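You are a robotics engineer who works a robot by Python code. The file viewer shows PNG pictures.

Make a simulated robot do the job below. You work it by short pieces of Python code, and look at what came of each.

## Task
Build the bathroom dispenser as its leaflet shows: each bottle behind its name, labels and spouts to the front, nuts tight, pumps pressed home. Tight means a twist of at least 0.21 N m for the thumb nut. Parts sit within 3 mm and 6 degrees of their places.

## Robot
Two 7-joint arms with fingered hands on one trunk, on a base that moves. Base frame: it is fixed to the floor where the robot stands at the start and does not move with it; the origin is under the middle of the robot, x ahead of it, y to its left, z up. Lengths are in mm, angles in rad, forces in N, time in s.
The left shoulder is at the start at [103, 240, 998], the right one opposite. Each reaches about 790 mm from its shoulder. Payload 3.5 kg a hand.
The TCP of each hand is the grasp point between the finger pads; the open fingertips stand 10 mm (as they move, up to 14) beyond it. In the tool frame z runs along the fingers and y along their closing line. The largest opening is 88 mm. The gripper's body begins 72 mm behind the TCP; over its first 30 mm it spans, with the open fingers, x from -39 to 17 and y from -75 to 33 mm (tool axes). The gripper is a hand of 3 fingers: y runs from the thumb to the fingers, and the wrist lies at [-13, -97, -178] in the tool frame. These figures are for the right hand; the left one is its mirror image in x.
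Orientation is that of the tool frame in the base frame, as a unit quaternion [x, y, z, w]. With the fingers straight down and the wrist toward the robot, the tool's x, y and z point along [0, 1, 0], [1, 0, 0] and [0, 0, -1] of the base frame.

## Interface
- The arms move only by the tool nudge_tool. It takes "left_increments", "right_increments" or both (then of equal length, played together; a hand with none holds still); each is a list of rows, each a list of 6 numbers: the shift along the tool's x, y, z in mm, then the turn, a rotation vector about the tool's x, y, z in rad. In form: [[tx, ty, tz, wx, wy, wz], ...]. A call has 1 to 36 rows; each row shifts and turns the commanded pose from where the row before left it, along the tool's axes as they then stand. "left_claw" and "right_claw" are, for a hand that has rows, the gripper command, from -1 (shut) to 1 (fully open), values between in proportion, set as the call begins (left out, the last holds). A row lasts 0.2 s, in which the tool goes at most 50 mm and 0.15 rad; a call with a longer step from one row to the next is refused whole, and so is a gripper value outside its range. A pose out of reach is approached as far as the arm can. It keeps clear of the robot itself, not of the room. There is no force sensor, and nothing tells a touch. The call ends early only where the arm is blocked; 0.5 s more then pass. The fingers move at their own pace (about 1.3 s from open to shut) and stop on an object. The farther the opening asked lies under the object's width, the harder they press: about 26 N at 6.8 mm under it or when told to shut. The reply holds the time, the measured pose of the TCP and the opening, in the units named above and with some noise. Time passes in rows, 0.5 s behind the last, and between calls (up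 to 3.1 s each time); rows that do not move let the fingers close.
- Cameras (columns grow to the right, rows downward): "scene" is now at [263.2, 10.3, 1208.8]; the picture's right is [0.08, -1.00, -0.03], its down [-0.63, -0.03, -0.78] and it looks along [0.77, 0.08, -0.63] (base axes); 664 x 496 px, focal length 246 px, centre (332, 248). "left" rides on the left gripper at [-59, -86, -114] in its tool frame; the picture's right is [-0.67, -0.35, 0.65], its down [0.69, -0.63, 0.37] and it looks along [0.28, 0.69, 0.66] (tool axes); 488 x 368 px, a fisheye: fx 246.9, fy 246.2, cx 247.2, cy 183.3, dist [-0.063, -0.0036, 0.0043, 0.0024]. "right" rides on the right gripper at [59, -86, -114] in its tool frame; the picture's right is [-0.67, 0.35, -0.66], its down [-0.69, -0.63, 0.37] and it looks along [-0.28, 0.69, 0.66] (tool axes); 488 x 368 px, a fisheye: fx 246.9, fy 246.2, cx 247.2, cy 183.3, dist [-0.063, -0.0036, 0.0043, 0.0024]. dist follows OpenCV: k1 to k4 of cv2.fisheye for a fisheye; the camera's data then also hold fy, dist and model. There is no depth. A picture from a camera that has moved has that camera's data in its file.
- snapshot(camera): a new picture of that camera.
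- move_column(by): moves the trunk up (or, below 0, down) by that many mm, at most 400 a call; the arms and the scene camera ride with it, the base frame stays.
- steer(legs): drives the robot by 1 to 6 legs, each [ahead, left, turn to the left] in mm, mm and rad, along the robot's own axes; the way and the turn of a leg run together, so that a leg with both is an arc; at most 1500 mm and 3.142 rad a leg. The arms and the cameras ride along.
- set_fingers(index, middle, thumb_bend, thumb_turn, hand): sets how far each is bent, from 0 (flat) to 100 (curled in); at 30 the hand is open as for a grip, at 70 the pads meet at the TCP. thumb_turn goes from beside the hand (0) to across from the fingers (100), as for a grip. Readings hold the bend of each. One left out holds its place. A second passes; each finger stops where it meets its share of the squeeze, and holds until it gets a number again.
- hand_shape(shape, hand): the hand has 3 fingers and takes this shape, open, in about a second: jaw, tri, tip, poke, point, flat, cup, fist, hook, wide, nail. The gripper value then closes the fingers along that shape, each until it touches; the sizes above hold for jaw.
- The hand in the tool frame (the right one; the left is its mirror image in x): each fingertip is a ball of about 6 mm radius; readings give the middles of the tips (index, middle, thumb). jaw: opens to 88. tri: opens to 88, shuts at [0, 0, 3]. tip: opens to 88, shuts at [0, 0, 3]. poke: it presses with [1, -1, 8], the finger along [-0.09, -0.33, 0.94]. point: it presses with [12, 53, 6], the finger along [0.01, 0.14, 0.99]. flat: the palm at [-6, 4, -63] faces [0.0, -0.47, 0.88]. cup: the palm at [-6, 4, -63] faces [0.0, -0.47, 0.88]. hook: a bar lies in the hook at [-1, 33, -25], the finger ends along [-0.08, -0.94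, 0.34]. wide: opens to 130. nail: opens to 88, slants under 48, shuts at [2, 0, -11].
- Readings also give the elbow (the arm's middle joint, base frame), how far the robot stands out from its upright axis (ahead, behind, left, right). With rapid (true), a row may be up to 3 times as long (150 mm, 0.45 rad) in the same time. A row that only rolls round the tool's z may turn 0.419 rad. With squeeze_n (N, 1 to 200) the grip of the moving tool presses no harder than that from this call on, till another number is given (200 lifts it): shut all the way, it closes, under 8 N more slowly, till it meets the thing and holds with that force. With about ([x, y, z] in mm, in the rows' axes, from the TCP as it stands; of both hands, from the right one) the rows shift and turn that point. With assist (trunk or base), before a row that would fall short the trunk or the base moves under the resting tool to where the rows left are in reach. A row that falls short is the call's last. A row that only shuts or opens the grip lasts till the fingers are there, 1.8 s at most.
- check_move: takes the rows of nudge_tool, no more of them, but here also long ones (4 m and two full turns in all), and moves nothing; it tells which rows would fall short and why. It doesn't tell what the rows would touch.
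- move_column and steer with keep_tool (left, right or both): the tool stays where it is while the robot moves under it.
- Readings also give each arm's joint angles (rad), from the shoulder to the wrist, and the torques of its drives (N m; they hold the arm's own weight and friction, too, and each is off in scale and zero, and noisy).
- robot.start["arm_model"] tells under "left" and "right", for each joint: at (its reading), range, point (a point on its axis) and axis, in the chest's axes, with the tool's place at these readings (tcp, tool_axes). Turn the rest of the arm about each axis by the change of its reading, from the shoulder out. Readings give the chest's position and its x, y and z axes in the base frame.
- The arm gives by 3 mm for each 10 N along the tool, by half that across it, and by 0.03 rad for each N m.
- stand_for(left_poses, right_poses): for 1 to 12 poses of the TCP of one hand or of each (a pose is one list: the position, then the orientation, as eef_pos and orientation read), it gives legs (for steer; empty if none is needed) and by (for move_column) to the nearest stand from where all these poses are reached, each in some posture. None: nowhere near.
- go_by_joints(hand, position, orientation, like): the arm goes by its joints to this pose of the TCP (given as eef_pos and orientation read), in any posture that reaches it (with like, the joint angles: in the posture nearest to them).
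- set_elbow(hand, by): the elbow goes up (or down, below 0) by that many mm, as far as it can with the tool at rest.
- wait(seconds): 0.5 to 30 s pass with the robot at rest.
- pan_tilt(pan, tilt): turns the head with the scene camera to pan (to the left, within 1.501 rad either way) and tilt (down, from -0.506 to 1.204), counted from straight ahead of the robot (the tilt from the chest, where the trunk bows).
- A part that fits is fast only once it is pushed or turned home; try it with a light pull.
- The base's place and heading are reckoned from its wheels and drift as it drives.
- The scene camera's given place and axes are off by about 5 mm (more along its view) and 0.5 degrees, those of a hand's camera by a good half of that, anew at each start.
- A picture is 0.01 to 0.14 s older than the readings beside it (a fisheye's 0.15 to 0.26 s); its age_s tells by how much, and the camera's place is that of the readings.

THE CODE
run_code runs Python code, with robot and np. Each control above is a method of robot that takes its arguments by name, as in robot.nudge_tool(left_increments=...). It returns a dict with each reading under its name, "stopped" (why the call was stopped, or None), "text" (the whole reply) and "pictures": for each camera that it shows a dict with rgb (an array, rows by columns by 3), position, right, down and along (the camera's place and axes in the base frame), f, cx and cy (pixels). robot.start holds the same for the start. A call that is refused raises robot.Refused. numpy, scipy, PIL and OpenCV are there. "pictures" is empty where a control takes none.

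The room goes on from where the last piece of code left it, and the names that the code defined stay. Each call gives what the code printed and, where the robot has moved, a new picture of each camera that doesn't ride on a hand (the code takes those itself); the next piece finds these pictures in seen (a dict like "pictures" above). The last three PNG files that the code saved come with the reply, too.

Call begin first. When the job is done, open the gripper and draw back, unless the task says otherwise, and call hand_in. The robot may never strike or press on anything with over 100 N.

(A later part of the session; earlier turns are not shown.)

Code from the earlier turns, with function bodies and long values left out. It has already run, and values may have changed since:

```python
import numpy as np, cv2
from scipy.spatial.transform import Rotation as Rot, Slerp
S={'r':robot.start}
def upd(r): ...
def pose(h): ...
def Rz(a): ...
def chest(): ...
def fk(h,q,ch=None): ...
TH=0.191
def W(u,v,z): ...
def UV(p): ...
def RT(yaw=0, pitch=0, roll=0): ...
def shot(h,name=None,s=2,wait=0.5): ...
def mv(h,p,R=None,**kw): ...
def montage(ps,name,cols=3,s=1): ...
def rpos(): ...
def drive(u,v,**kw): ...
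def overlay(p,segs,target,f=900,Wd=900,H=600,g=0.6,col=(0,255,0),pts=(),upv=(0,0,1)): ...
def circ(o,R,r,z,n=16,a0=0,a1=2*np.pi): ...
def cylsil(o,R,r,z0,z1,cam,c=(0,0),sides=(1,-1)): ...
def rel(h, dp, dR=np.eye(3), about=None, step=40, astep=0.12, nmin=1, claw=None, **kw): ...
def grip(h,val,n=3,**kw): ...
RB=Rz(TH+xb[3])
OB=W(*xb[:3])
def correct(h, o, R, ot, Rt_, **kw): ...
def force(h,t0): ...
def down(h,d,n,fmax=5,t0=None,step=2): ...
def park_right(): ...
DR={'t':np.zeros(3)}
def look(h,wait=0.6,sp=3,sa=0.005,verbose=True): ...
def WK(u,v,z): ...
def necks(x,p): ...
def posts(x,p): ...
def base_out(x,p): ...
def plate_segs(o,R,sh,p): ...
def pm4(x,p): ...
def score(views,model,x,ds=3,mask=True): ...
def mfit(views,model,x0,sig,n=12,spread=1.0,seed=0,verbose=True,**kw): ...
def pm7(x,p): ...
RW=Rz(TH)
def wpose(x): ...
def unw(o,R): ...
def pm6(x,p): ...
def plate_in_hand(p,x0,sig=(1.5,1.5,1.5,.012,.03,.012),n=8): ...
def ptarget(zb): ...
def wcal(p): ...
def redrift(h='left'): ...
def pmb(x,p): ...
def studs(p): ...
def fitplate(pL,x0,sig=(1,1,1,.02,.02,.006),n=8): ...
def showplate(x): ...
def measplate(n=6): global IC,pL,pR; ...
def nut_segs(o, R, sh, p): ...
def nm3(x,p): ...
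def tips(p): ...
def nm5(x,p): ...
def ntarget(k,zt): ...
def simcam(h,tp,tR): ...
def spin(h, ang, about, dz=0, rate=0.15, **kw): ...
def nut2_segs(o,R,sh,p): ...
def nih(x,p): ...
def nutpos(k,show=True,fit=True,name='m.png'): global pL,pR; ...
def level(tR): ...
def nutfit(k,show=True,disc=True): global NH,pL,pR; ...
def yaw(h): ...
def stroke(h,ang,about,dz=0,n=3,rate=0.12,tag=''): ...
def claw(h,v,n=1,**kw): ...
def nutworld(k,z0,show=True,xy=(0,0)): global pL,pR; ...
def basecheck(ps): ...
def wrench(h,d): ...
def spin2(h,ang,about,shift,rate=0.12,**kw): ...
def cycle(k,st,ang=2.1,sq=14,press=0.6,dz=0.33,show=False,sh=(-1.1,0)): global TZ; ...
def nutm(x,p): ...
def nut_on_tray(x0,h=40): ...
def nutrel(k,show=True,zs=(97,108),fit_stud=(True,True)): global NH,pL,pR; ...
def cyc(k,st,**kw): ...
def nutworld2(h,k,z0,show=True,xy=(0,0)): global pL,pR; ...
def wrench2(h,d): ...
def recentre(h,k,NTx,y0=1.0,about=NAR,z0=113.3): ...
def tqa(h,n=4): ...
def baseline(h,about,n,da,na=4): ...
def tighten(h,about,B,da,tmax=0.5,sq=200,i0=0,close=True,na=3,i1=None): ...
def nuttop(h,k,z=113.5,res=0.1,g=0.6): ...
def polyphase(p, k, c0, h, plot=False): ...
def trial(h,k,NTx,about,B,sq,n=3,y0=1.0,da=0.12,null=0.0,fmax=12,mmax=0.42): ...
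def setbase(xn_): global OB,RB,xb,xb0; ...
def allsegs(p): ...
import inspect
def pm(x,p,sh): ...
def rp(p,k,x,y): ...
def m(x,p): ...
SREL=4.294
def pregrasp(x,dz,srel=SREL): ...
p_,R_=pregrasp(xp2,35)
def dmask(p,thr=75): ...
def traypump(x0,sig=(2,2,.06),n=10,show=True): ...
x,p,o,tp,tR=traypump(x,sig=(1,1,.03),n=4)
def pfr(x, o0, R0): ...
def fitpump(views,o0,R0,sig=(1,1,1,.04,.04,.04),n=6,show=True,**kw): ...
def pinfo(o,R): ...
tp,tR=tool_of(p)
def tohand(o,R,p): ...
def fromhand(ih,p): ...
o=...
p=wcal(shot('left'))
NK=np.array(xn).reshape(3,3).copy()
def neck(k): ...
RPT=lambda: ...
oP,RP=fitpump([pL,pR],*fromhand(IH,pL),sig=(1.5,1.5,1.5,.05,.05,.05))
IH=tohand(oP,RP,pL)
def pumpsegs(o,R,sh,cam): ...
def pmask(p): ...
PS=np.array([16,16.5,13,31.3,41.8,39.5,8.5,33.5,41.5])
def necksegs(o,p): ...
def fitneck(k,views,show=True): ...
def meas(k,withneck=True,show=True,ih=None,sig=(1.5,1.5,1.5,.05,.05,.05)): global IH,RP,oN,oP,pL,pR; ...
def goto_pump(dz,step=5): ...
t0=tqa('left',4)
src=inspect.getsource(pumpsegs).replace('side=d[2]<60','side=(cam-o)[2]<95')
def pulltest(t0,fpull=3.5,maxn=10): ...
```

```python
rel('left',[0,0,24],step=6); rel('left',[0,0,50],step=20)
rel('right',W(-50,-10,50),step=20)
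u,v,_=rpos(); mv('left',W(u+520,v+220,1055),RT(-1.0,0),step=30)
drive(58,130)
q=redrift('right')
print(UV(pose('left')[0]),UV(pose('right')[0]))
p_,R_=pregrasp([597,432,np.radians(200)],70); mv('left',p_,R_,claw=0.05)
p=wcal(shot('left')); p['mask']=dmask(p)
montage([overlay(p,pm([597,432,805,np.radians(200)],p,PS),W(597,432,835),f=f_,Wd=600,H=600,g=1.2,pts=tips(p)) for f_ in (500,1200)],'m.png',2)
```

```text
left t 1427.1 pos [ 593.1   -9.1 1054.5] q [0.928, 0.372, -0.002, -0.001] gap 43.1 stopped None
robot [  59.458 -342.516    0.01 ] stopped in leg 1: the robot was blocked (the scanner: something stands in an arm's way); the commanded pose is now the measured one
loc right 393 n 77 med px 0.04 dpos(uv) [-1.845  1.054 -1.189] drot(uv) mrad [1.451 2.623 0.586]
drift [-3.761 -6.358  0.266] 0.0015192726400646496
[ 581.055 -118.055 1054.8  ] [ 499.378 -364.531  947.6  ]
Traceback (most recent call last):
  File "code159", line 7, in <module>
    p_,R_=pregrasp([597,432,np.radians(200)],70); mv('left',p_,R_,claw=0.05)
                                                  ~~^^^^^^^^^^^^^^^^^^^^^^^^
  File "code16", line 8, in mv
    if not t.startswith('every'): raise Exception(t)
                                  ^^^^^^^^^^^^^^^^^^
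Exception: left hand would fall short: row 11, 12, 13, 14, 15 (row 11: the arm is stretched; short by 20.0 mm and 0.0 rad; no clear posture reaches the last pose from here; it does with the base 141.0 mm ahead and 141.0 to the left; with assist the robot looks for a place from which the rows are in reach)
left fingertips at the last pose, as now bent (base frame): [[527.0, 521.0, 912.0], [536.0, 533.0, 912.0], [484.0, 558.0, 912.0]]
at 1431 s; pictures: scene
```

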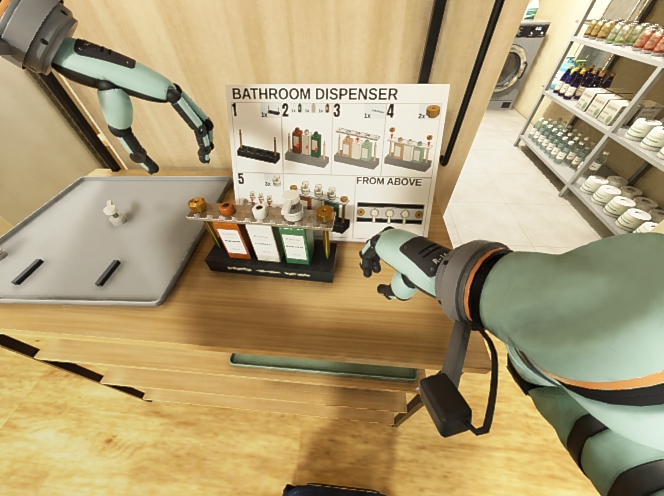

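```python
r=S['r']
for h in ('left','right'):
    print(h,r[h+'_joint angles'],UV(r[h+'_elbow']),r[h+'_joint torques'])
    x_,T_,P_,A_=fk(h,np.array(r[h+'_joint angles']),chest()); print(np.array([UV(a) for a in P_]).round(0))
print(r['stands out'],rpos(),r['trunk travel left (down, up)'])
pL=look('left'); pR=look('right'); montage([pL,pR],'m.png',2,1.4)
```

```text
left [1.89, 1.517, -0.93, 1.772, 2.564, -1.637, 0.321] [ 338.794  135.548 1107.4  ] [10.27, 2.54, 4.05, -1.45, 0.09, 0.24, -0.03]
[[ 166. -170.  998.]
 [ 192. -110. 1015.]
 [ 230.  -32. 1038.]
 [ 342.  136. 1106.]
 [ 415.   98. 1154.]
 [ 536.  -31. 1235.]
 [ 554.  -59. 1191.]]
right [1.232, 0.34, -0.349, 2.517, 1.857, -2.841, 1.957] [ 442.473 -601.946  845.6  ] [10.18, 1.93, 2.95, 0.57, -0.18, -0.09, 0.1]
[[ 169. -516.  998.]
 [ 191. -580. 1003.]
 [ 263. -591.  950.]
 [ 446. -602.  842.]
 [ 442. -549.  922.]
 [ 379. -461. 1083.]
 [ 417. -435. 1053.]]
[566.0, 247.0, 546.0, 334.0] (np.float64(59.457695339042964), np.float64(-342.51619299672467), 0.010000000000000009) [-101.0, 354.0]
loc left 394 n 105 med px 0.05 dpos(uv) [2.4   0.747 1.028] drot(uv) mrad [-0.273  1.274 -0.429]
loc right 395 n 77 med px 0.05 dpos(uv) [-0.014  0.002 -0.104] drot(uv) mrad [1.465 2.378 0.015]
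at 1432 s; pictures: scene, m.png
```

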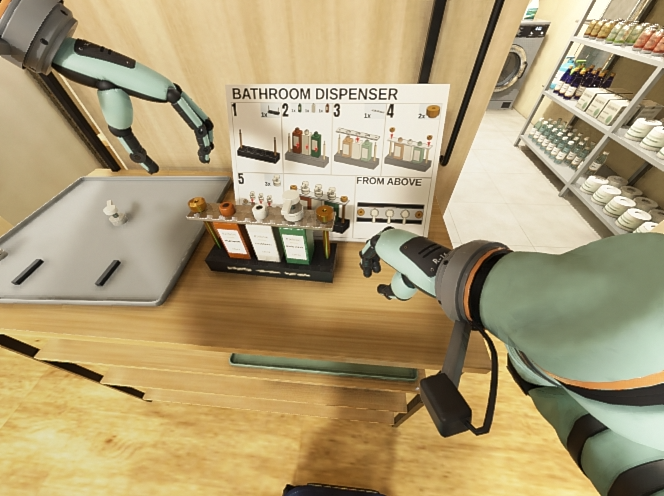

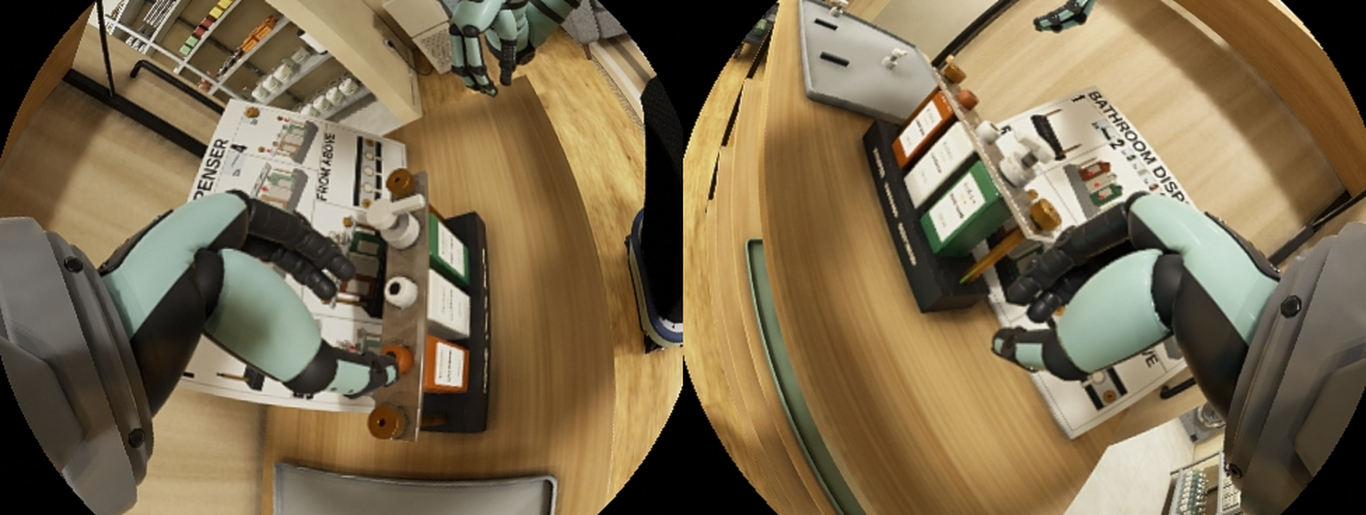

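```python
r=upd(robot.set_elbow(hand='right',by=170)); print(r['stopped'],r['right_joint angles'],UV(r['right_elbow']),UV(pose('right')[0])); print(r['text'][:300])
```

```text
None [1.26, 0.417, -0.386, 2.519, 1.77, -2.684, 1.894] [ 452.322 -621.063  856.6  ] [ 499.125 -364.788  947.7  ]
time_s: 1432.9
left_eef_pos: [592.8, -5.9, 1054.8]
left_orientation: [0.928, 0.372, -0.002, -0.001]
left_finger_gap: 43.1
left_shape: jaw
left_bend: [50.0, 50.0, 51.0, 100.0]
left_fingertips: [[-4.6, 27.9, 3.4], [9.8, 27.8, 3.9], [0.0, -28.6, 3.3]]
left_joint angles: [1.89, 1.517, -0.93, 1.773, 2.56
at 1433 s; pictures: scene
```

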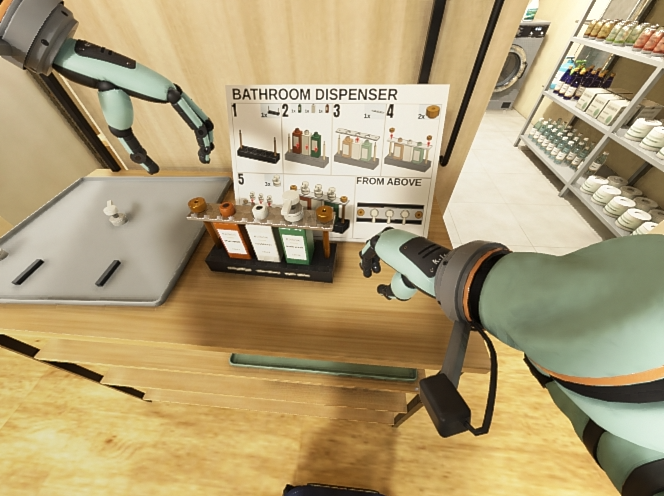

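```python
print(S['r']['text'][-400:])
rel('right',W(0,-20,70),step=15); print(S['r']['right_joint angles'],UV(S['r']['right_elbow']))
park_right(); print(UV(S['r']['right_elbow']))
r=upd(robot.set_elbow(hand='right',by=100)); print(r['stopped'],r['right_joint angles'],UV(r['right_elbow']),UV(pose('right')[0]))
```

```text
0.07]
right_elbow: [562.0, -523.9, 856.6]
right hand out of reach, approached as far as the arm can: row 1
trunk travel left (down, up): [-101.0, 354.0]
robot x, y, heading: [123.4, -325.0, 0.201]
stands out: [566.0, 247.0, 545.0, 354.0]
chest position: [195.6, -311.0, 1009.4]
chest axes: [[0.9269, 0.1861, -0.326], [-0.197, 0.9804, -0.0006], [0.3195, 0.0648, 0.9454]]
head pan, tilt: [0.098, 0.499]
[1.546, 0.737, -0.354, 2.452, 1.955, -2.393, 1.899] [ 472.891 -684.828  972.6  ]
R [1.532, 0.941, -0.257, 2.309, 2.293, -2.381, 1.766]
[ 445.88  -739.188  997.7  ]
None [1.838, 1.34, -0.705, 2.318, 2.103, -1.7, 1.428] [ 391.497 -797.627 1089.   ] [ 507.29  -451.617 1020.2  ]
at 1437 s; pictures: scene
```

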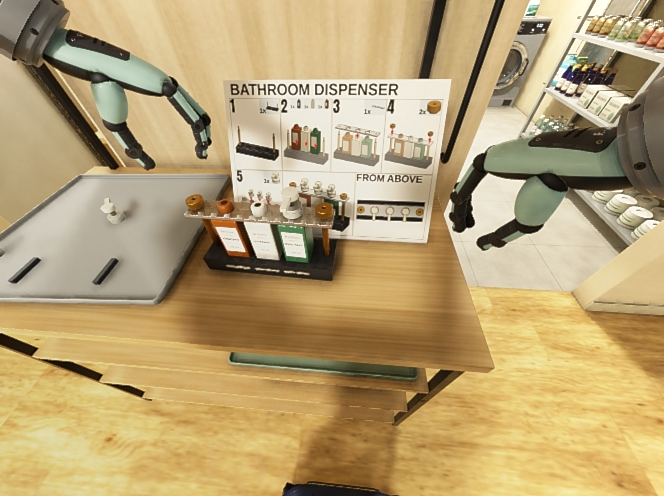

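```python
r=drive(58,110)
if not r['stopped']:
    q=redrift('right')
    print(UV(pose('left')[0]),UV(pose('right')[0]))
    p_,R_=pregrasp([597,432,np.radians(200)],70); mv('left',p_,R_,claw=0.05)
    p=wcal(shot('left')); p['mask']=dmask(p)
    montage([overlay(p,pm([597,432,805,np.radians(200)],p,PS),W(597,432,835),f=f_,Wd=600,H=600,g=1.2,pts=tips(p)) for f_ in (500,1200)],'m.png',2)
```

```text
robot [ 56.168 116.658   0.013] None
loc right 396 n 60 med px 0.05 dpos(uv) [0.191 2.537 1.424] drot(uv) mrad [2.06  2.493 1.231]
drift [-4.16  -3.784  1.69 ] 0.0027500389309325
[ 577.999  344.436 1054.6  ] [ 507.533   13.189 1021.8  ]
left t 1442.9 pos [506.9 539.7 911.7] q [0.887, 0.462, 0.001, 0.0] gap 45.6 stopped None
at 1443 s; pictures: scene, m.png
```

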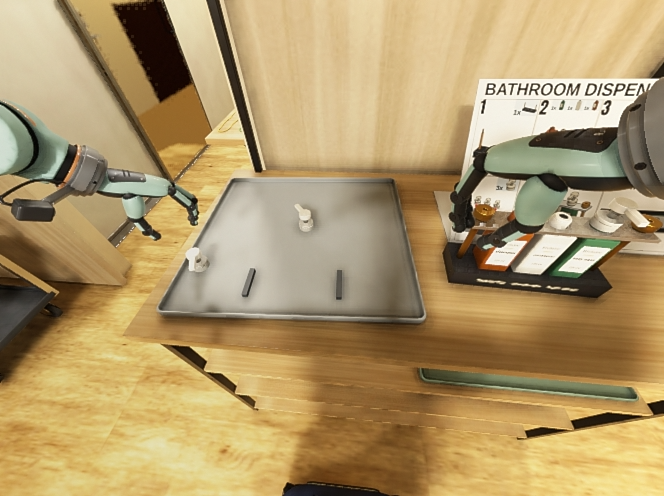

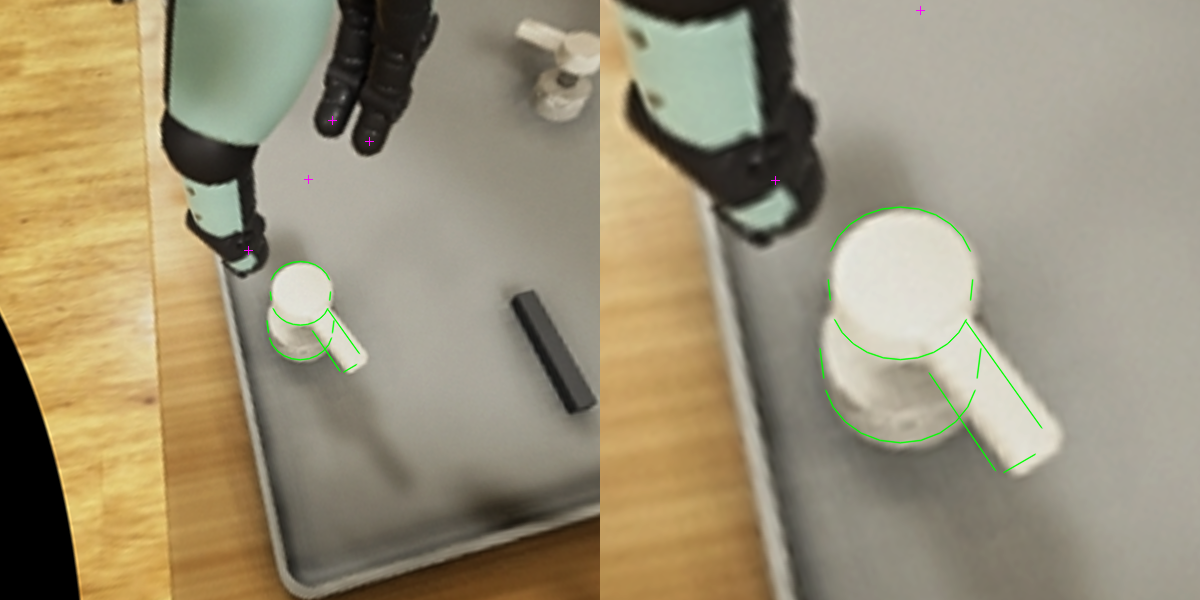

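```python
DR['t'][2]=0.55; DR['R']=np.eye(3)
HT=np.array([2.7,-2.3,-2.5])
def approach(x0):
    global x,p,o,tp,tR
    x,p,o,tp,tR=traypump(x0,sig=(2,2,.06),n=10,show=False)
    dy=(x[2]-yaw('left')-SREL+np.pi)%(2*np.pi)-np.pi; print('dyaw',dy)
    e=o-(tp+tR@HT); rel('left',[e[0],e[1],e[2]+30],Rz(dy)@level(tR),step=10)
    x,p,o,tp,tR=traypump(x,sig=(1,1,.03),n=4,show=False)
    e=o-(tp+tR@HT); rel('left',[e[0],e[1],e[2]+12],level(tR),step=8)
    x,p,o,tp,tR=traypump(x,sig=(1,1,.03),n=4,show=False)
    e=o-(tp+tR@HT); rel('left',e,step=5)
    x,p,o,tp,tR=traypump(x,sig=(1,1,.03),n=4)
approach([596.5,431.5,np.radians(204)])
```

```text
score 0.338 [596.271 430.929   3.544]
  score 0.338 [596.271 430.929   3.544]
  score 0.338 [596.271 430.929   3.544]
pump [596.271 430.929] 203.0525187661308 head top in tool [ 1.722 -0.423 66.509] tilt [0.002 0.002] srel 4.34534514294444
dyaw 0.0513451429444407
  score 0.401 [597.312 430.388   3.539]
  score 0.401 [597.312 430.388   3.539]
  score 0.401 [597.312 430.388   3.539]
pump [597.312 430.388] 202.77259193860058 head top in tool [ 3.41  -1.439 27.134] tilt [-0.002 -0.001] srel 4.285872528809039
  score 0.418 [597.079 431.463   3.537]
  score 0.418 [597.079 431.463   3.537]
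  score 0.418 [597.079 431.463   3.537]
pump [597.079 431.463] 202.64117643950564 head top in tool [ 1.843 -2.283 10.603] tilt [-0.  0.] srel 4.28357889566168
  score 0.409 [596.681 430.817   3.541]
  score 0.409 [596.681 430.817   3.541]
  score 0.409 [596.68  430.816   3.541]
pump [596.681 430.817] 202.8830149500266 head top in tool [ 3.047 -2.844 -3.95 ] tilt [ 0.001 -0.   ] srel 4.287798924523156
at 1449 s; pictures: scene, m.png
```

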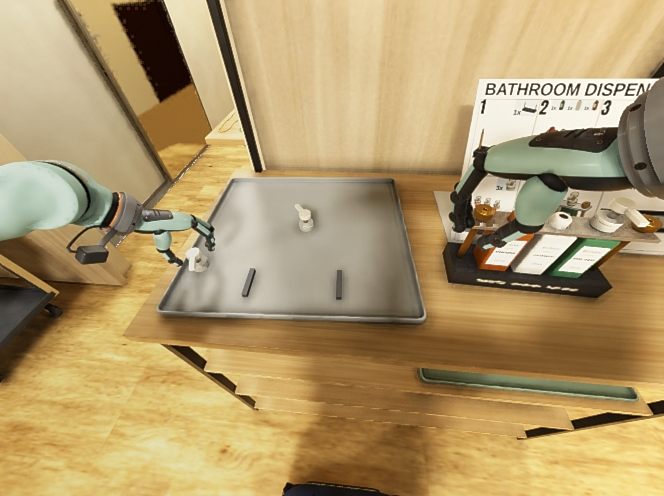

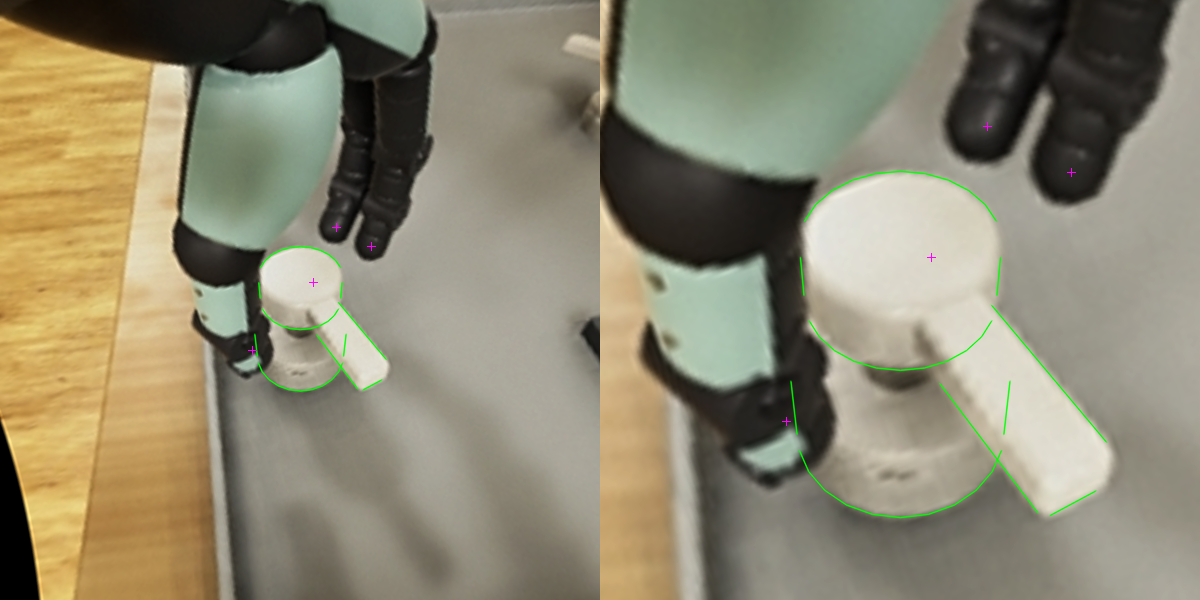

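```python
def pick():
    global p,oP,RP,IH
    grip('left',-1,4,squeeze_n=12)
    p=wcal(shot('left')); p['mask']=dmask(p)
    oP,RP=fitpump([p],W(x[0],x[1],805),Rz(TH+x[2]),show=False,verbose=False); pinfo(oP,RP); IH=tohand(oP,RP,p); print(IH[0])
    rel('left',[0,0,16],step=4); rel('left',[0,0,40],step=12)
    p=wcal(shot('left')); p['mask']=dmask(p)
    oP,RP=fitpump([p],*fromhand(IH,p),verbose=False); pinfo(oP,RP); IH=tohand(oP,RP,p); print(IH[0],S['r']['left_fingertips'])
rel('left',[0,0,1.2],step=2); pick()
```

```text
gap 20.2 [63.0, 63.0, 59.0, 100.0] [[-5.1, 13.4, 2.3], [10.2, 14.0, 3.2], [-1.5, -18.0, 2.1]] None
pump bottom [597.549 431.366 805.5  ] tilt deg [-0.3 -0.3] spout deg 203.1
[ 3.112 -2.048 38.64 ]
pump bottom [597.613 430.336 863.006] tilt deg [ 0.1 -0.3] spout deg 203.2
[ 3.191 -2.283 38.541] [[-5.1, 13.4, 2.3], [10.2, 14.0, 3.2], [0.3, -18.3, 2.2]]
at 1455 s; pictures: scene, m.png
```

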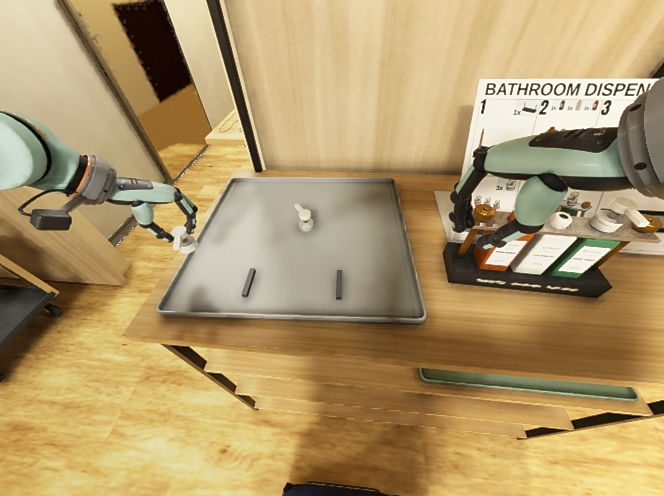

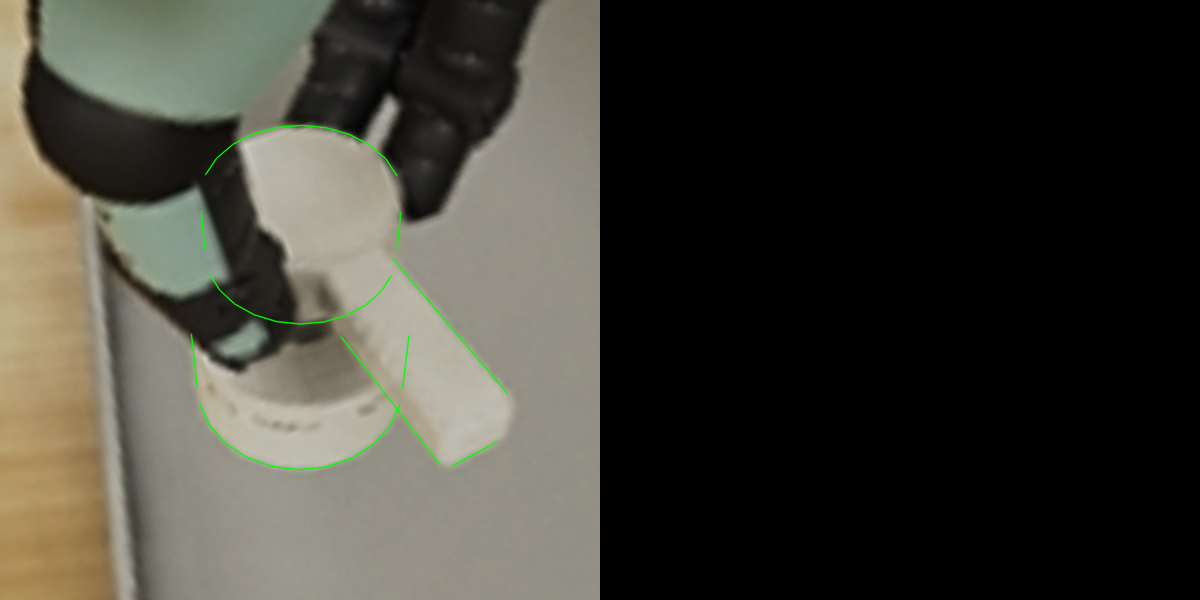

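```python
u,v,_=rpos()
mv('left',W(u+540,v+200,1055),RT(-1.15,0),step=25,astep=0.08)
r=drive(45,-280)
if not r['stopped']:
    q=redrift('right'); q=redrift('left')
    pL=look('left'); pL['mask']=dmask(pL)
    oP,RP=fitpump([pL],*fromhand(IH,pL),show=False,verbose=False); pinfo(oP,RP); IH=tohand(oP,RP,pL); print(IH[0])
    kk=1; n0=UV(neck(kk)); print(n0)
    mv('right',WK(n0[0]-92,n0[1]-130,960),RT(0.6,0.3)); print(UV(S['r']['right_elbow']),S['r']['right_joint angles'])
    mv('right',WK(n0[0]-92,n0[1]-130,915),RT(0.6,0.35)); print(UV(S['r']['right_elbow']),S['r']['right_joint angles'])
```

```text
left t 1457.2 pos [ 527.4  424.2 1054.9] q [0.954, 0.301, 0.0, -0.002] gap 20.3 stopped None
robot [  46.528 -283.488    0.012] None
loc right 404 n 100 med px 0.05 dpos(uv) [ 2.799 -3.972 -0.592] drot(uv) mrad [ 1.596 -2.38   4.135]
drift [-1.361 -7.756 -0.042] 0.004134858509761269
loc left 405 n 90 med px 0.06 dpos(uv) [0.478 1.934 0.845] drot(uv) mrad [-1.822  0.367 -1.329]
drift [-2.412 -5.343  0.803] 0.0028055822453242813
loc left 406 n 90 med px 0.06 dpos(uv) [-0.032 -0.03   0.026] drot(uv) mrad [-1.72   0.387  0.072]
pump bottom [ 585.06   -87.655 1017.593] tilt deg [ 0.2 -1.2] spout deg 179.1
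[ 3.493 -2.67  38.271]
[ 628.352 -182.356  946.771]
right t 1463.8 pos [ 586.8 -199.8  957.9] q [0.374, 0.915, 0.138, 0.056] gap 13.9 stopped None
[ 435.855 -680.417 1028.7  ] [1.677, 1.035, -0.852, 2.342, 1.478, -1.625, 1.59]
right t 1464.7 pos [ 586.3 -198.7  915.1] q [0.376, 0.91, 0.161, 0.067] gap 13.9 stopped None
[ 431.827 -682.286  987.4  ] [1.532, 1.005, -0.895, 2.407, 1.237, -1.595, 1.623]
at 1465 s; pictures: scene
```

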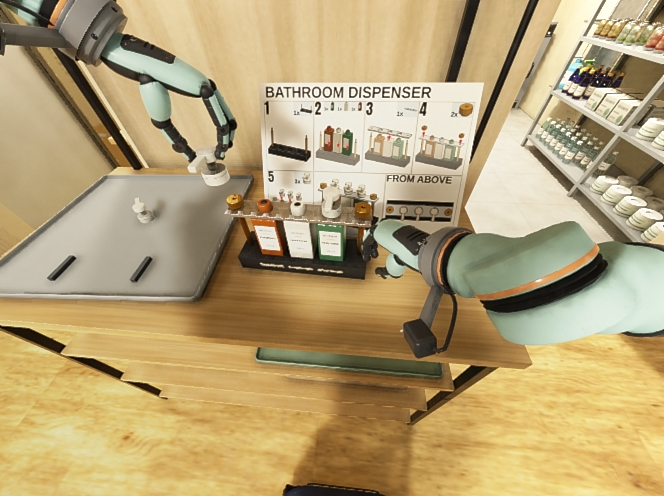

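```python
def hover(kk):
    ot=neck(kk)+[0,0,25]; Rt_=RPT()@IH[1].T; pt=ot-Rt_@IH[0]-DR['t']
    mv('left',pt+[0,0,30],Rt_,step=20); mv('left',pt,Rt_,step=10)
    meas(kk)
hover(1); print(S['r']['left_joint angles'])
```

```text
left t 1466.3 pos [ 652.   -59.9 1038.5] q [0.959, 0.283, 0.0, 0.008] gap 19.4 stopped None
left t 1467.4 pos [ 652.   -56.8 1010.5] q [0.959, 0.283, 0.002, 0.009] gap 19.4 stopped None
pump bottom [ 629.689 -183.413  972.529] tilt deg [-0.3 -0.1] spout deg 177.0
in hand [ 3.688 -2.588 38.241]
neck 1 shift [-0.976  0.246 -1.623] [ 627.389 -182.064  945.148]
pump bottom - neck top (base axes) [ 2.361 -1.239 27.381] spout err deg -0.3
[1.869, 1.082, -0.946, 1.559, 2.358, -1.562, 0.23]
at 1468 s; pictures: scene, m.png
```

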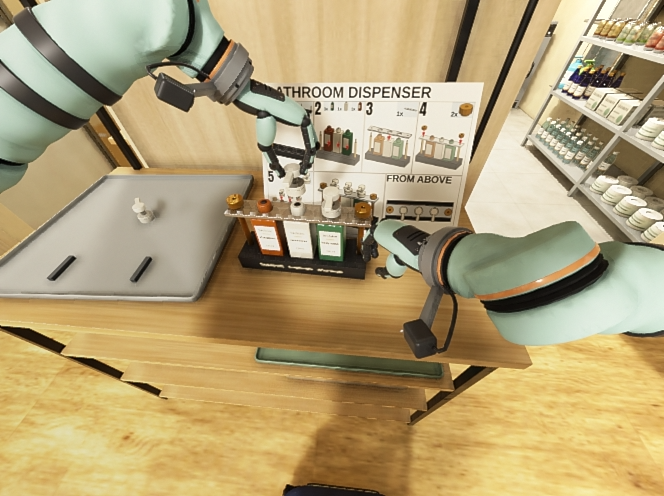

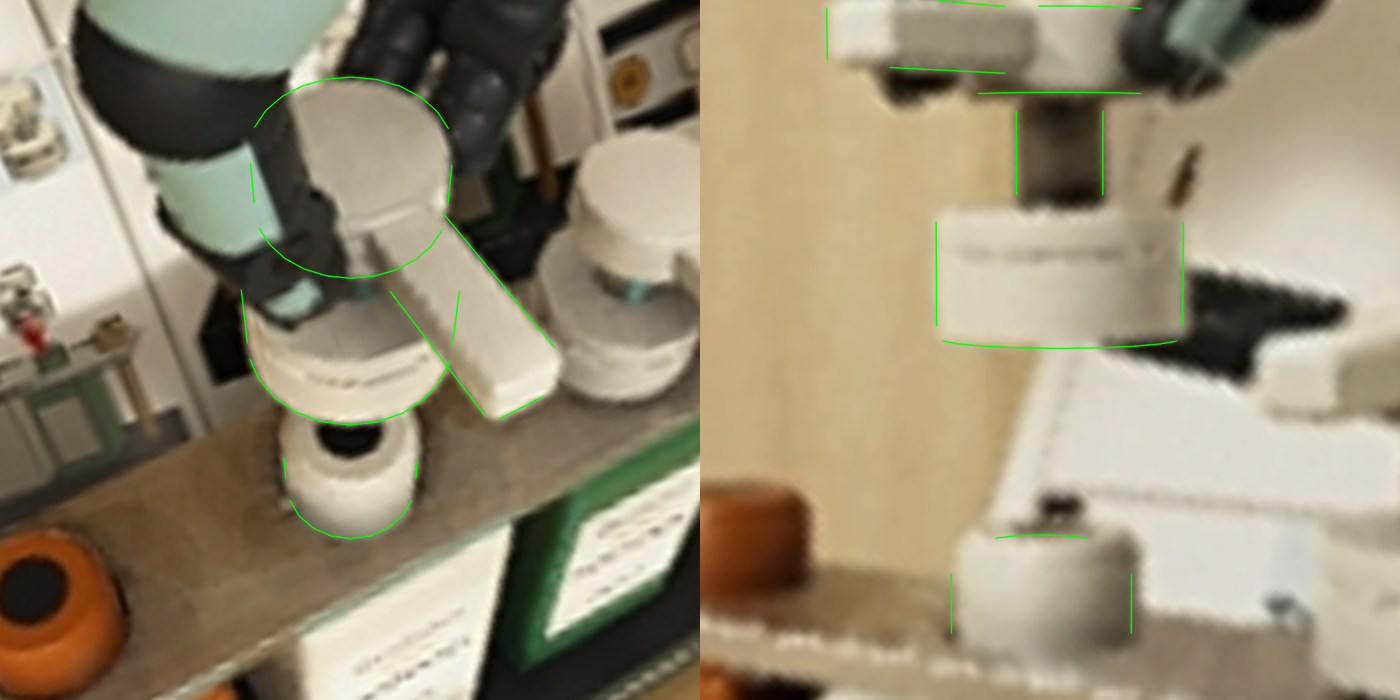

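```python
def necksegs(o,p):
    cam=np.array(p['position']); d=RB.T@(cam-o); a=np.arctan2(d[1],d[0])
    if p['cam']=='right': return cylsil(o,RB,12,-11.5,-3.5,cam)
    return cylsil(o,RB,12,-9,-3.5,cam)+circ(o,RB,5.75,0,8,a-1.6,a+1.6)
def fitneck(k,views,show=True):
    def m(x,p): return necksegs(neck(k)+RB@x,p)
    vs=[dict(p,mask=np.ones((368,488))) for p in views]
    x=mfit(vs,m,np.zeros(3),[1.2,1.2,.15],n=8,ds=1.5,srs=(2.5,2,1.5),verbose=False); o=neck(k)+RB@x; print('neck',k,'shift',x,UV(o))
    return o
oN=fitneck(1,[pL,pR]); print(RB.T@(oP-oN))
montage([overlay(q,necksegs(oN,q),oN,f=f_,Wd=600,H=500,g=1.1) for q,f_ in ((pL,2200),(pR,3500))],'m.png',2)
```

```text
neck 1 shift [ 0.192 -0.236  0.029] [ 628.533 -182.601  946.799]
[ 1.193 -0.757 25.729]
at 1468 s; pictures: m.png
```

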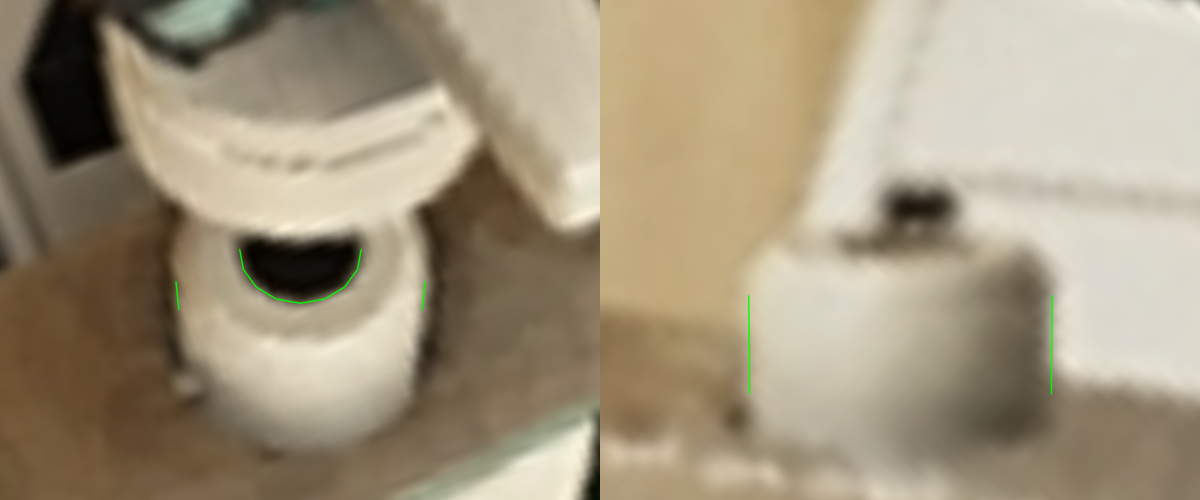

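```python
NK[1]=RB.T@(oN-OB)
def align(kk):
    goto_pump(10); meas(kk,withneck=False,show=False)
    for it in range(4):
        e=oN+[0,0,3]-oP; dR=RPT()@RP.T; ang=np.linalg.norm(Rot.from_matrix(dR).as_rotvec())
        if it>0 and np.linalg.norm(e[:2])<0.7 and ang<0.025: break
        tgt=oP+np.r_[0.7*e[:2],e[2]]; Rg=Rot.from_rotvec(0.7*Rot.from_matrix(dR).as_rotvec()).as_matrix()@RP
        correct('left',oP-DR['t'],RP,tgt-DR['t'],Rg,step=4,astep=0.03); meas(kk,withneck=False)
align(1)
```

```text
pump bottom [ 627.133 -181.947  956.782] tilt deg [0.8 0.4] spout deg 177.3
in hand [ 3.128 -2.674 38.064]
pump bottom - neck top (base axes) [-1.429  0.587  9.982] spout err deg -0.0
pump bottom [ 627.811 -182.902  949.728] tilt deg [1.3 0.8] spout deg 177.2
in hand [ 2.822 -2.709 37.993]
pump bottom - neck top (base axes) [-0.707 -0.335  2.928] spout err deg -0.1
pump bottom [ 629.454 -182.038  949.512] tilt deg [-0.6 -0.3] spout deg 177.3
in hand [ 3.193 -2.616 38.44 ]
pump bottom - neck top (base axes) [0.893 0.606 2.713] spout err deg 0.0
pump bottom [ 627.687 -182.1    950.297] tilt deg [ 1.7 -0. ] spout deg 176.6
in hand [ 2.774 -2.88  37.945]
pump bottom - neck top (base axes) [-0.868  0.46   3.497] spout err deg -0.7
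pump bottom [ 628.509 -183.344  950.1  ] tilt deg [-0.7 -0.4] spout deg 179.0
in hand [ 1.93  -2.623 37.955]
pump bottom - neck top (base axes) [ 0.011 -0.744  3.301] spout err deg 1.7
at 1475 s; pictures: scene, m.png
```

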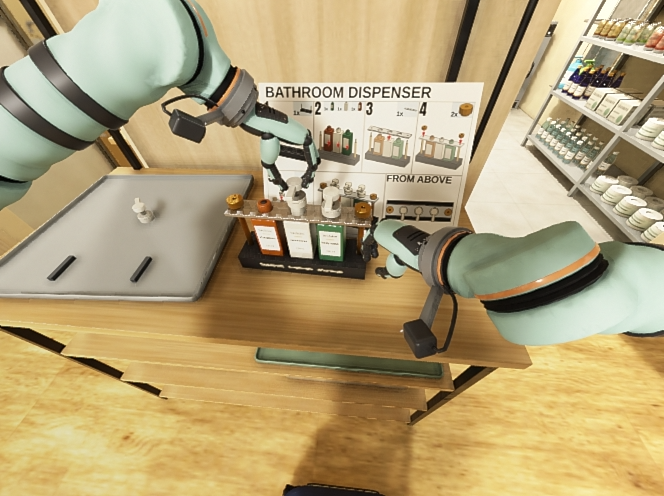

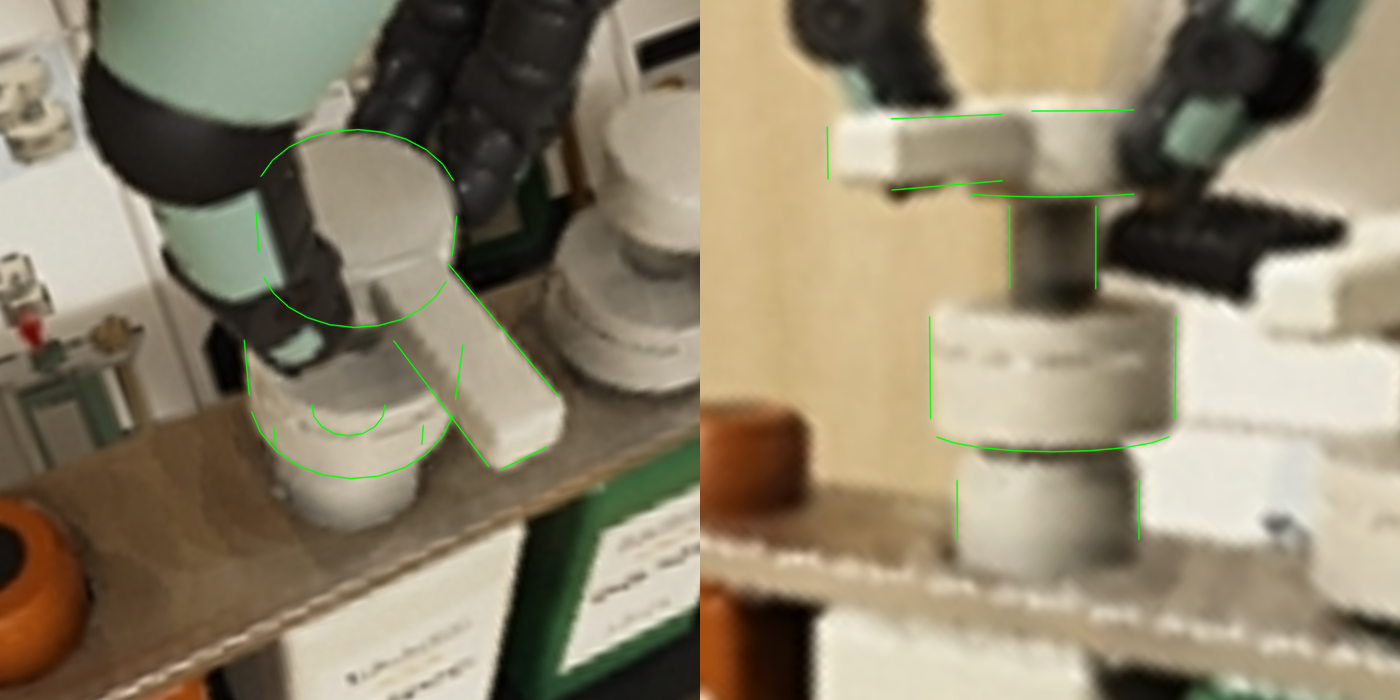

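```python
t0=tqa('left',4)
rel('left',W(0,0.4,0),step=2)
ok=down('left',2,7,fmax=2.5,t0=t0)
grip('left',-1,2,squeeze_n=18); print(force('left',t0))
meas(1,withneck=False)
```

```text
cmd 2.0 pos [ 628.318 -179.138  985.3  ] lag -0.0 F [-0.1  0.3  0.1] gap 19.8
cmd 4.0 pos [ 627.609 -178.594  983.5  ] lag 0.2 F [ 0.  -0.5 -0. ] gap 19.5
cmd 6.0 pos [ 628.616 -179.705  981.6  ] lag 0.3 F [-0.3  0.6  1.2] gap 19.6
cmd 8.0 pos [ 628.227 -180.139  980.7  ] lag 1.4 F [-0.8  0.8  2.2] gap 19.7
cmd 10.0 pos [ 627.581 -180.32   979.1  ] lag 1.8 F [-1.3  0.9  5.3] gap 19.5
gap 18.6 [64.0, 63.0, 60.0, 100.0] [[-5.2, 12.7, 2.8], [9.7, 13.8, 2.8], [-1.3, -16.9, 1.7]] None
[-1.013  0.08   4.216]
pump bottom [ 628.429 -182.568  942.517] tilt deg [-2.4 -2. ] spout deg 178.9
in hand [ 4.201 -3.433 37.076]
pump bottom - neck top (base axes) [-0.105  0.028 -4.283] spout err deg 1.6
at 1481 s; pictures: scene, m.png
```

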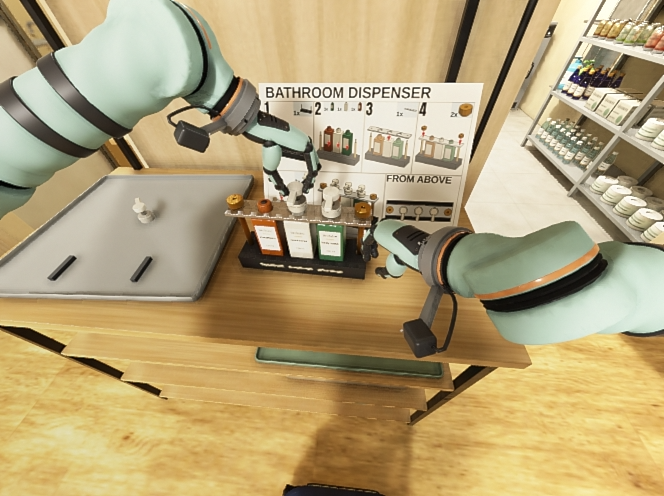

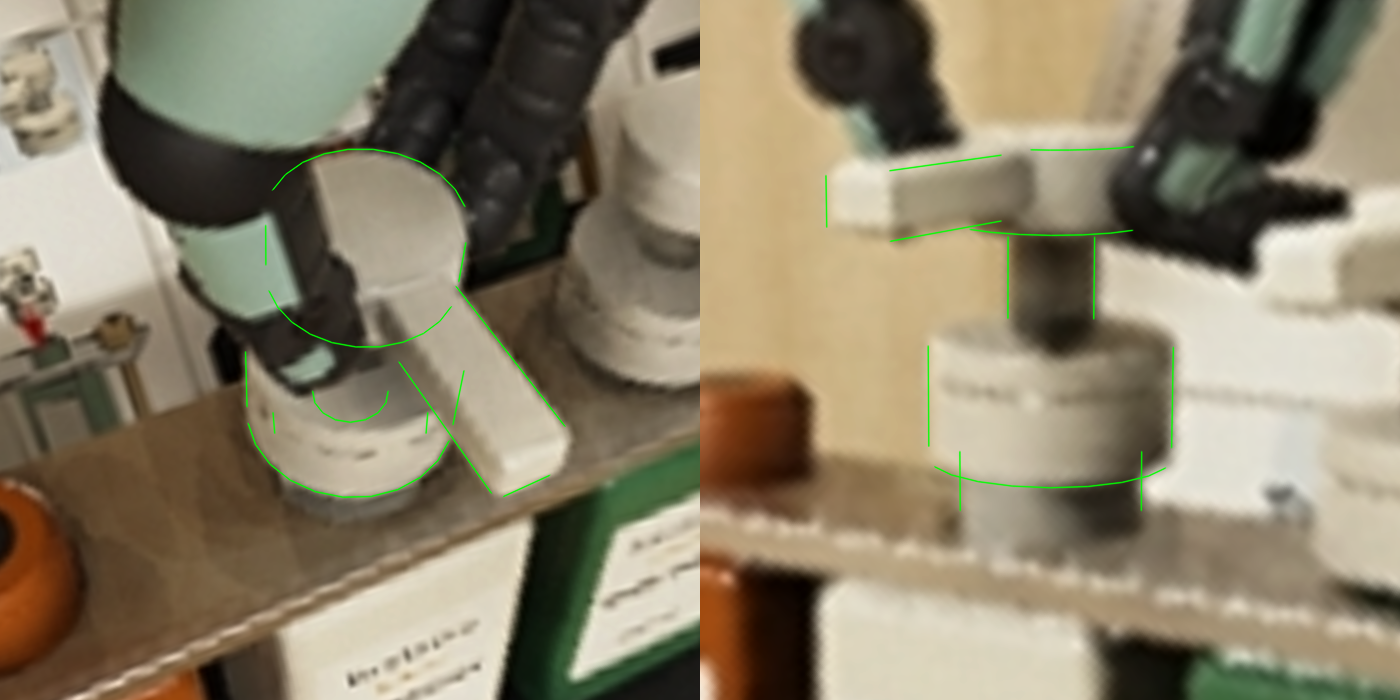

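```python
def press(kk,n=10,fmax=16.5):
    for i in range(n):
        Ru=RW.T@RP; lat=np.clip(-0.5*37*Ru[:2,2],-0.8,0.8)
        rel('left',W(lat[0],lat[1],-1.6),step=2); F=force('left',t0); print('F',F.round(1),S['r']['left_fingertips']); meas(kk,withneck=False)
        dep=(oP-oN)[2]
        if F[2]>fmax or IH[0][2]<34.5 or (dep<-10.3 and F[2]>13): break
rel('left',W(1.0,0.8,0),Rz(-0.02),step=2); meas(1,withneck=False,show=False)
press(1,5)
```

```text
pump bottom [ 628.696 -182.183  942.095] tilt deg [-1.2 -0.7] spout deg 179.0
in hand [ 2.903 -2.971 37.394]
pump bottom - neck top (base axes) [ 0.144  0.425 -4.704] spout err deg 1.7
F [-0.9 -0.8  6.5] [[-5.2, 12.7, 2.8], [9.7, 13.8, 2.8], [-1.3, -16.9, 1.7]]
pump bottom [ 628.767 -182.329  941.667] tilt deg [-0.1  0.7] spout deg 178.7
in hand [ 2.18  -2.555 36.889]
pump bottom - neck top (base axes) [ 0.221  0.282 -5.132] spout err deg 1.4
F [-1.6  0.4  8.7] [[-5.2, 12.7, 2.8], [9.7, 13.8, 2.8], [-0.1, -16.7, 0.9]]
pump bottom [ 628.473 -182.454  941.367] tilt deg [1.1 0.3] spout deg 178.1
in hand [ 1.775 -3.022 36.562]
pump bottom - neck top (base axes) [-0.067  0.144 -5.432] spout err deg 0.8
F [-1.2 -0.   8.9] [[-5.2, 12.7, 2.8], [9.7, 13.8, 2.8], [-0.1, -16.7, 0.9]]
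pump bottom [ 628.865 -182.433  940.913] tilt deg [-1.  -0.5] spout deg 179.1
in hand [ 3.257 -3.078 36.77 ]
pump bottom - neck top (base axes) [ 0.324  0.183 -5.886] spout err deg 1.8
F [-1.1 -0.5 10.4] [[-5.2, 12.7, 2.8], [9.7, 13.8, 2.8], [-0.1, -16.7, 0.9]]
pump bottom [ 629.313 -181.939  940.385] tilt deg [-1.4 -1.5] spout deg 179.1
in hand [ 3.877 -3.542 36.548]
pump bottom - neck top (base axes) [ 0.748  0.698 -6.414] spout err deg 1.8
F [-0.9 -0.8  8.9] [[-5.2, 12.7, 2.8], [9.7, 13.8, 2.8], [-0.1, -16.7, 0.9]]
pump bottom [ 628.415 -182.481  937.744] tilt deg [1.7 0.9] spout deg 177.7
in hand [ 1.43  -2.633 36.736]
pump bottom - neck top (base axes) [-0.124  0.114 -9.055] spout err deg 0.4
at 1487 s; pictures: scene, m.png
```

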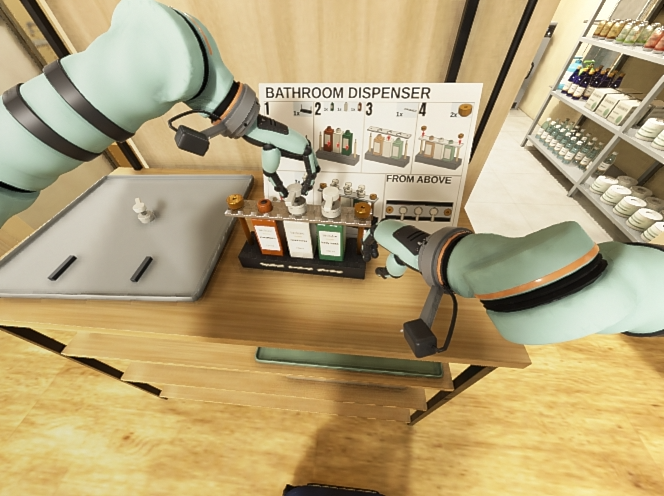

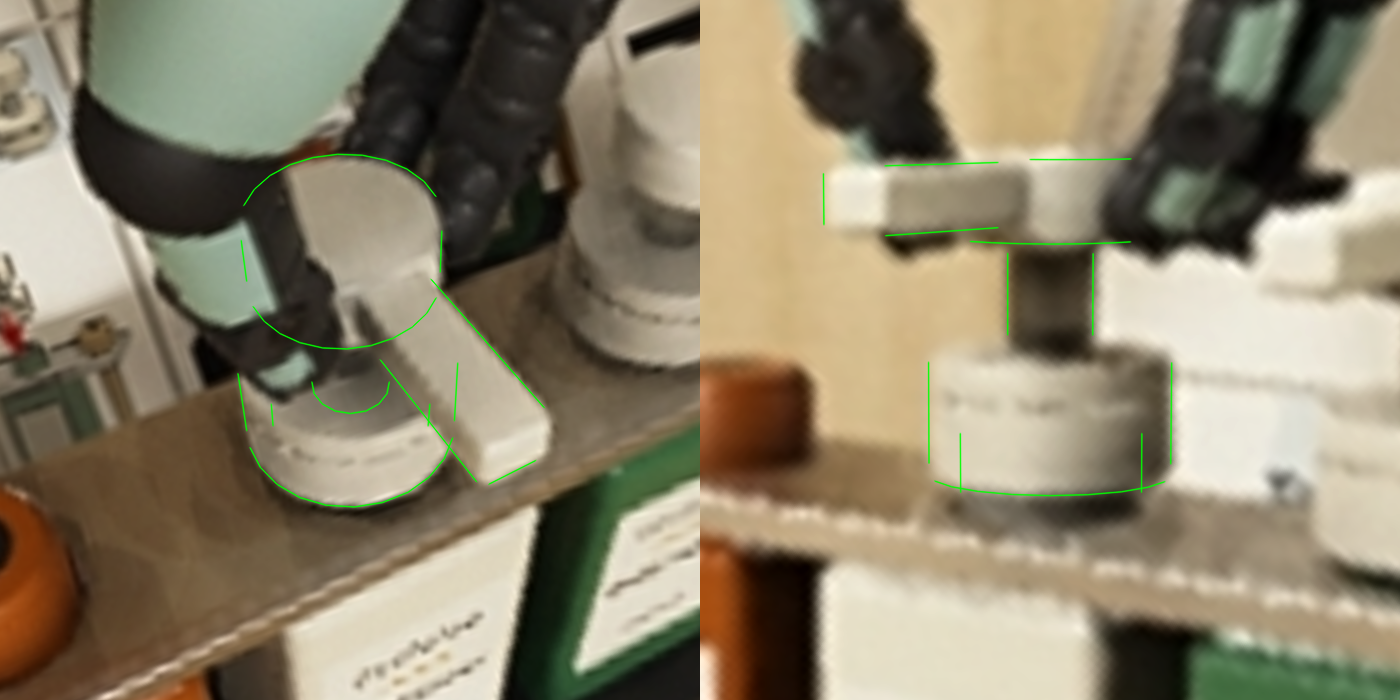

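```python
press(1,6)
```

```text
F [-1.5  0.2  9.3] [[-5.2, 12.7, 2.8], [9.7, 13.8, 2.8], [-0.1, -16.7, 0.9]]
pump bottom [ 628.892 -182.387  936.527] tilt deg [-0.   0.2] spout deg 177.9
in hand [ 2.549 -2.817 36.659]
pump bottom - neck top (base axes) [  0.348   0.231 -10.272] spout err deg 0.6
F [-1.8  1.  11.2] [[-5.4, 11.7, 3.1], [9.7, 13.8, 2.8], [-0.1, -16.7, 0.9]]
pump bottom [ 628.472 -182.598  936.161] tilt deg [1.6 0.2] spout deg 177.4
in hand [ 2.376 -3.168 36.326]
pump bottom - neck top (base axes) [ -0.061   0.    -10.638] spout err deg 0.1
F [ 0.1 -0.3 12.7] [[-5.4, 11.7, 3.1], [9.7, 13.8, 2.8], [-0.1, -16.7, 0.9]]
pump bottom [ 628.899 -182.36   935.75 ] tilt deg [-0.6 -0.1] spout deg 178.1
in hand [ 3.261 -2.89  36.452]
pump bottom - neck top (base axes) [  0.355   0.258 -11.049] spout err deg 0.9
F [-0.4  0.3 16. ] [[-5.4, 11.7, 3.1], [9.7, 13.8, 2.8], [-0.1, -16.7, 0.9]]
pump bottom [ 628.855 -182.296  935.836] tilt deg [-0.7 -0.1] spout deg 177.9
in hand [ 3.32  -2.933 35.884]
pump bottom - neck top (base axes) [  0.308   0.32  -10.963] spout err deg 0.6
at 1491 s; pictures: scene, m.png
```

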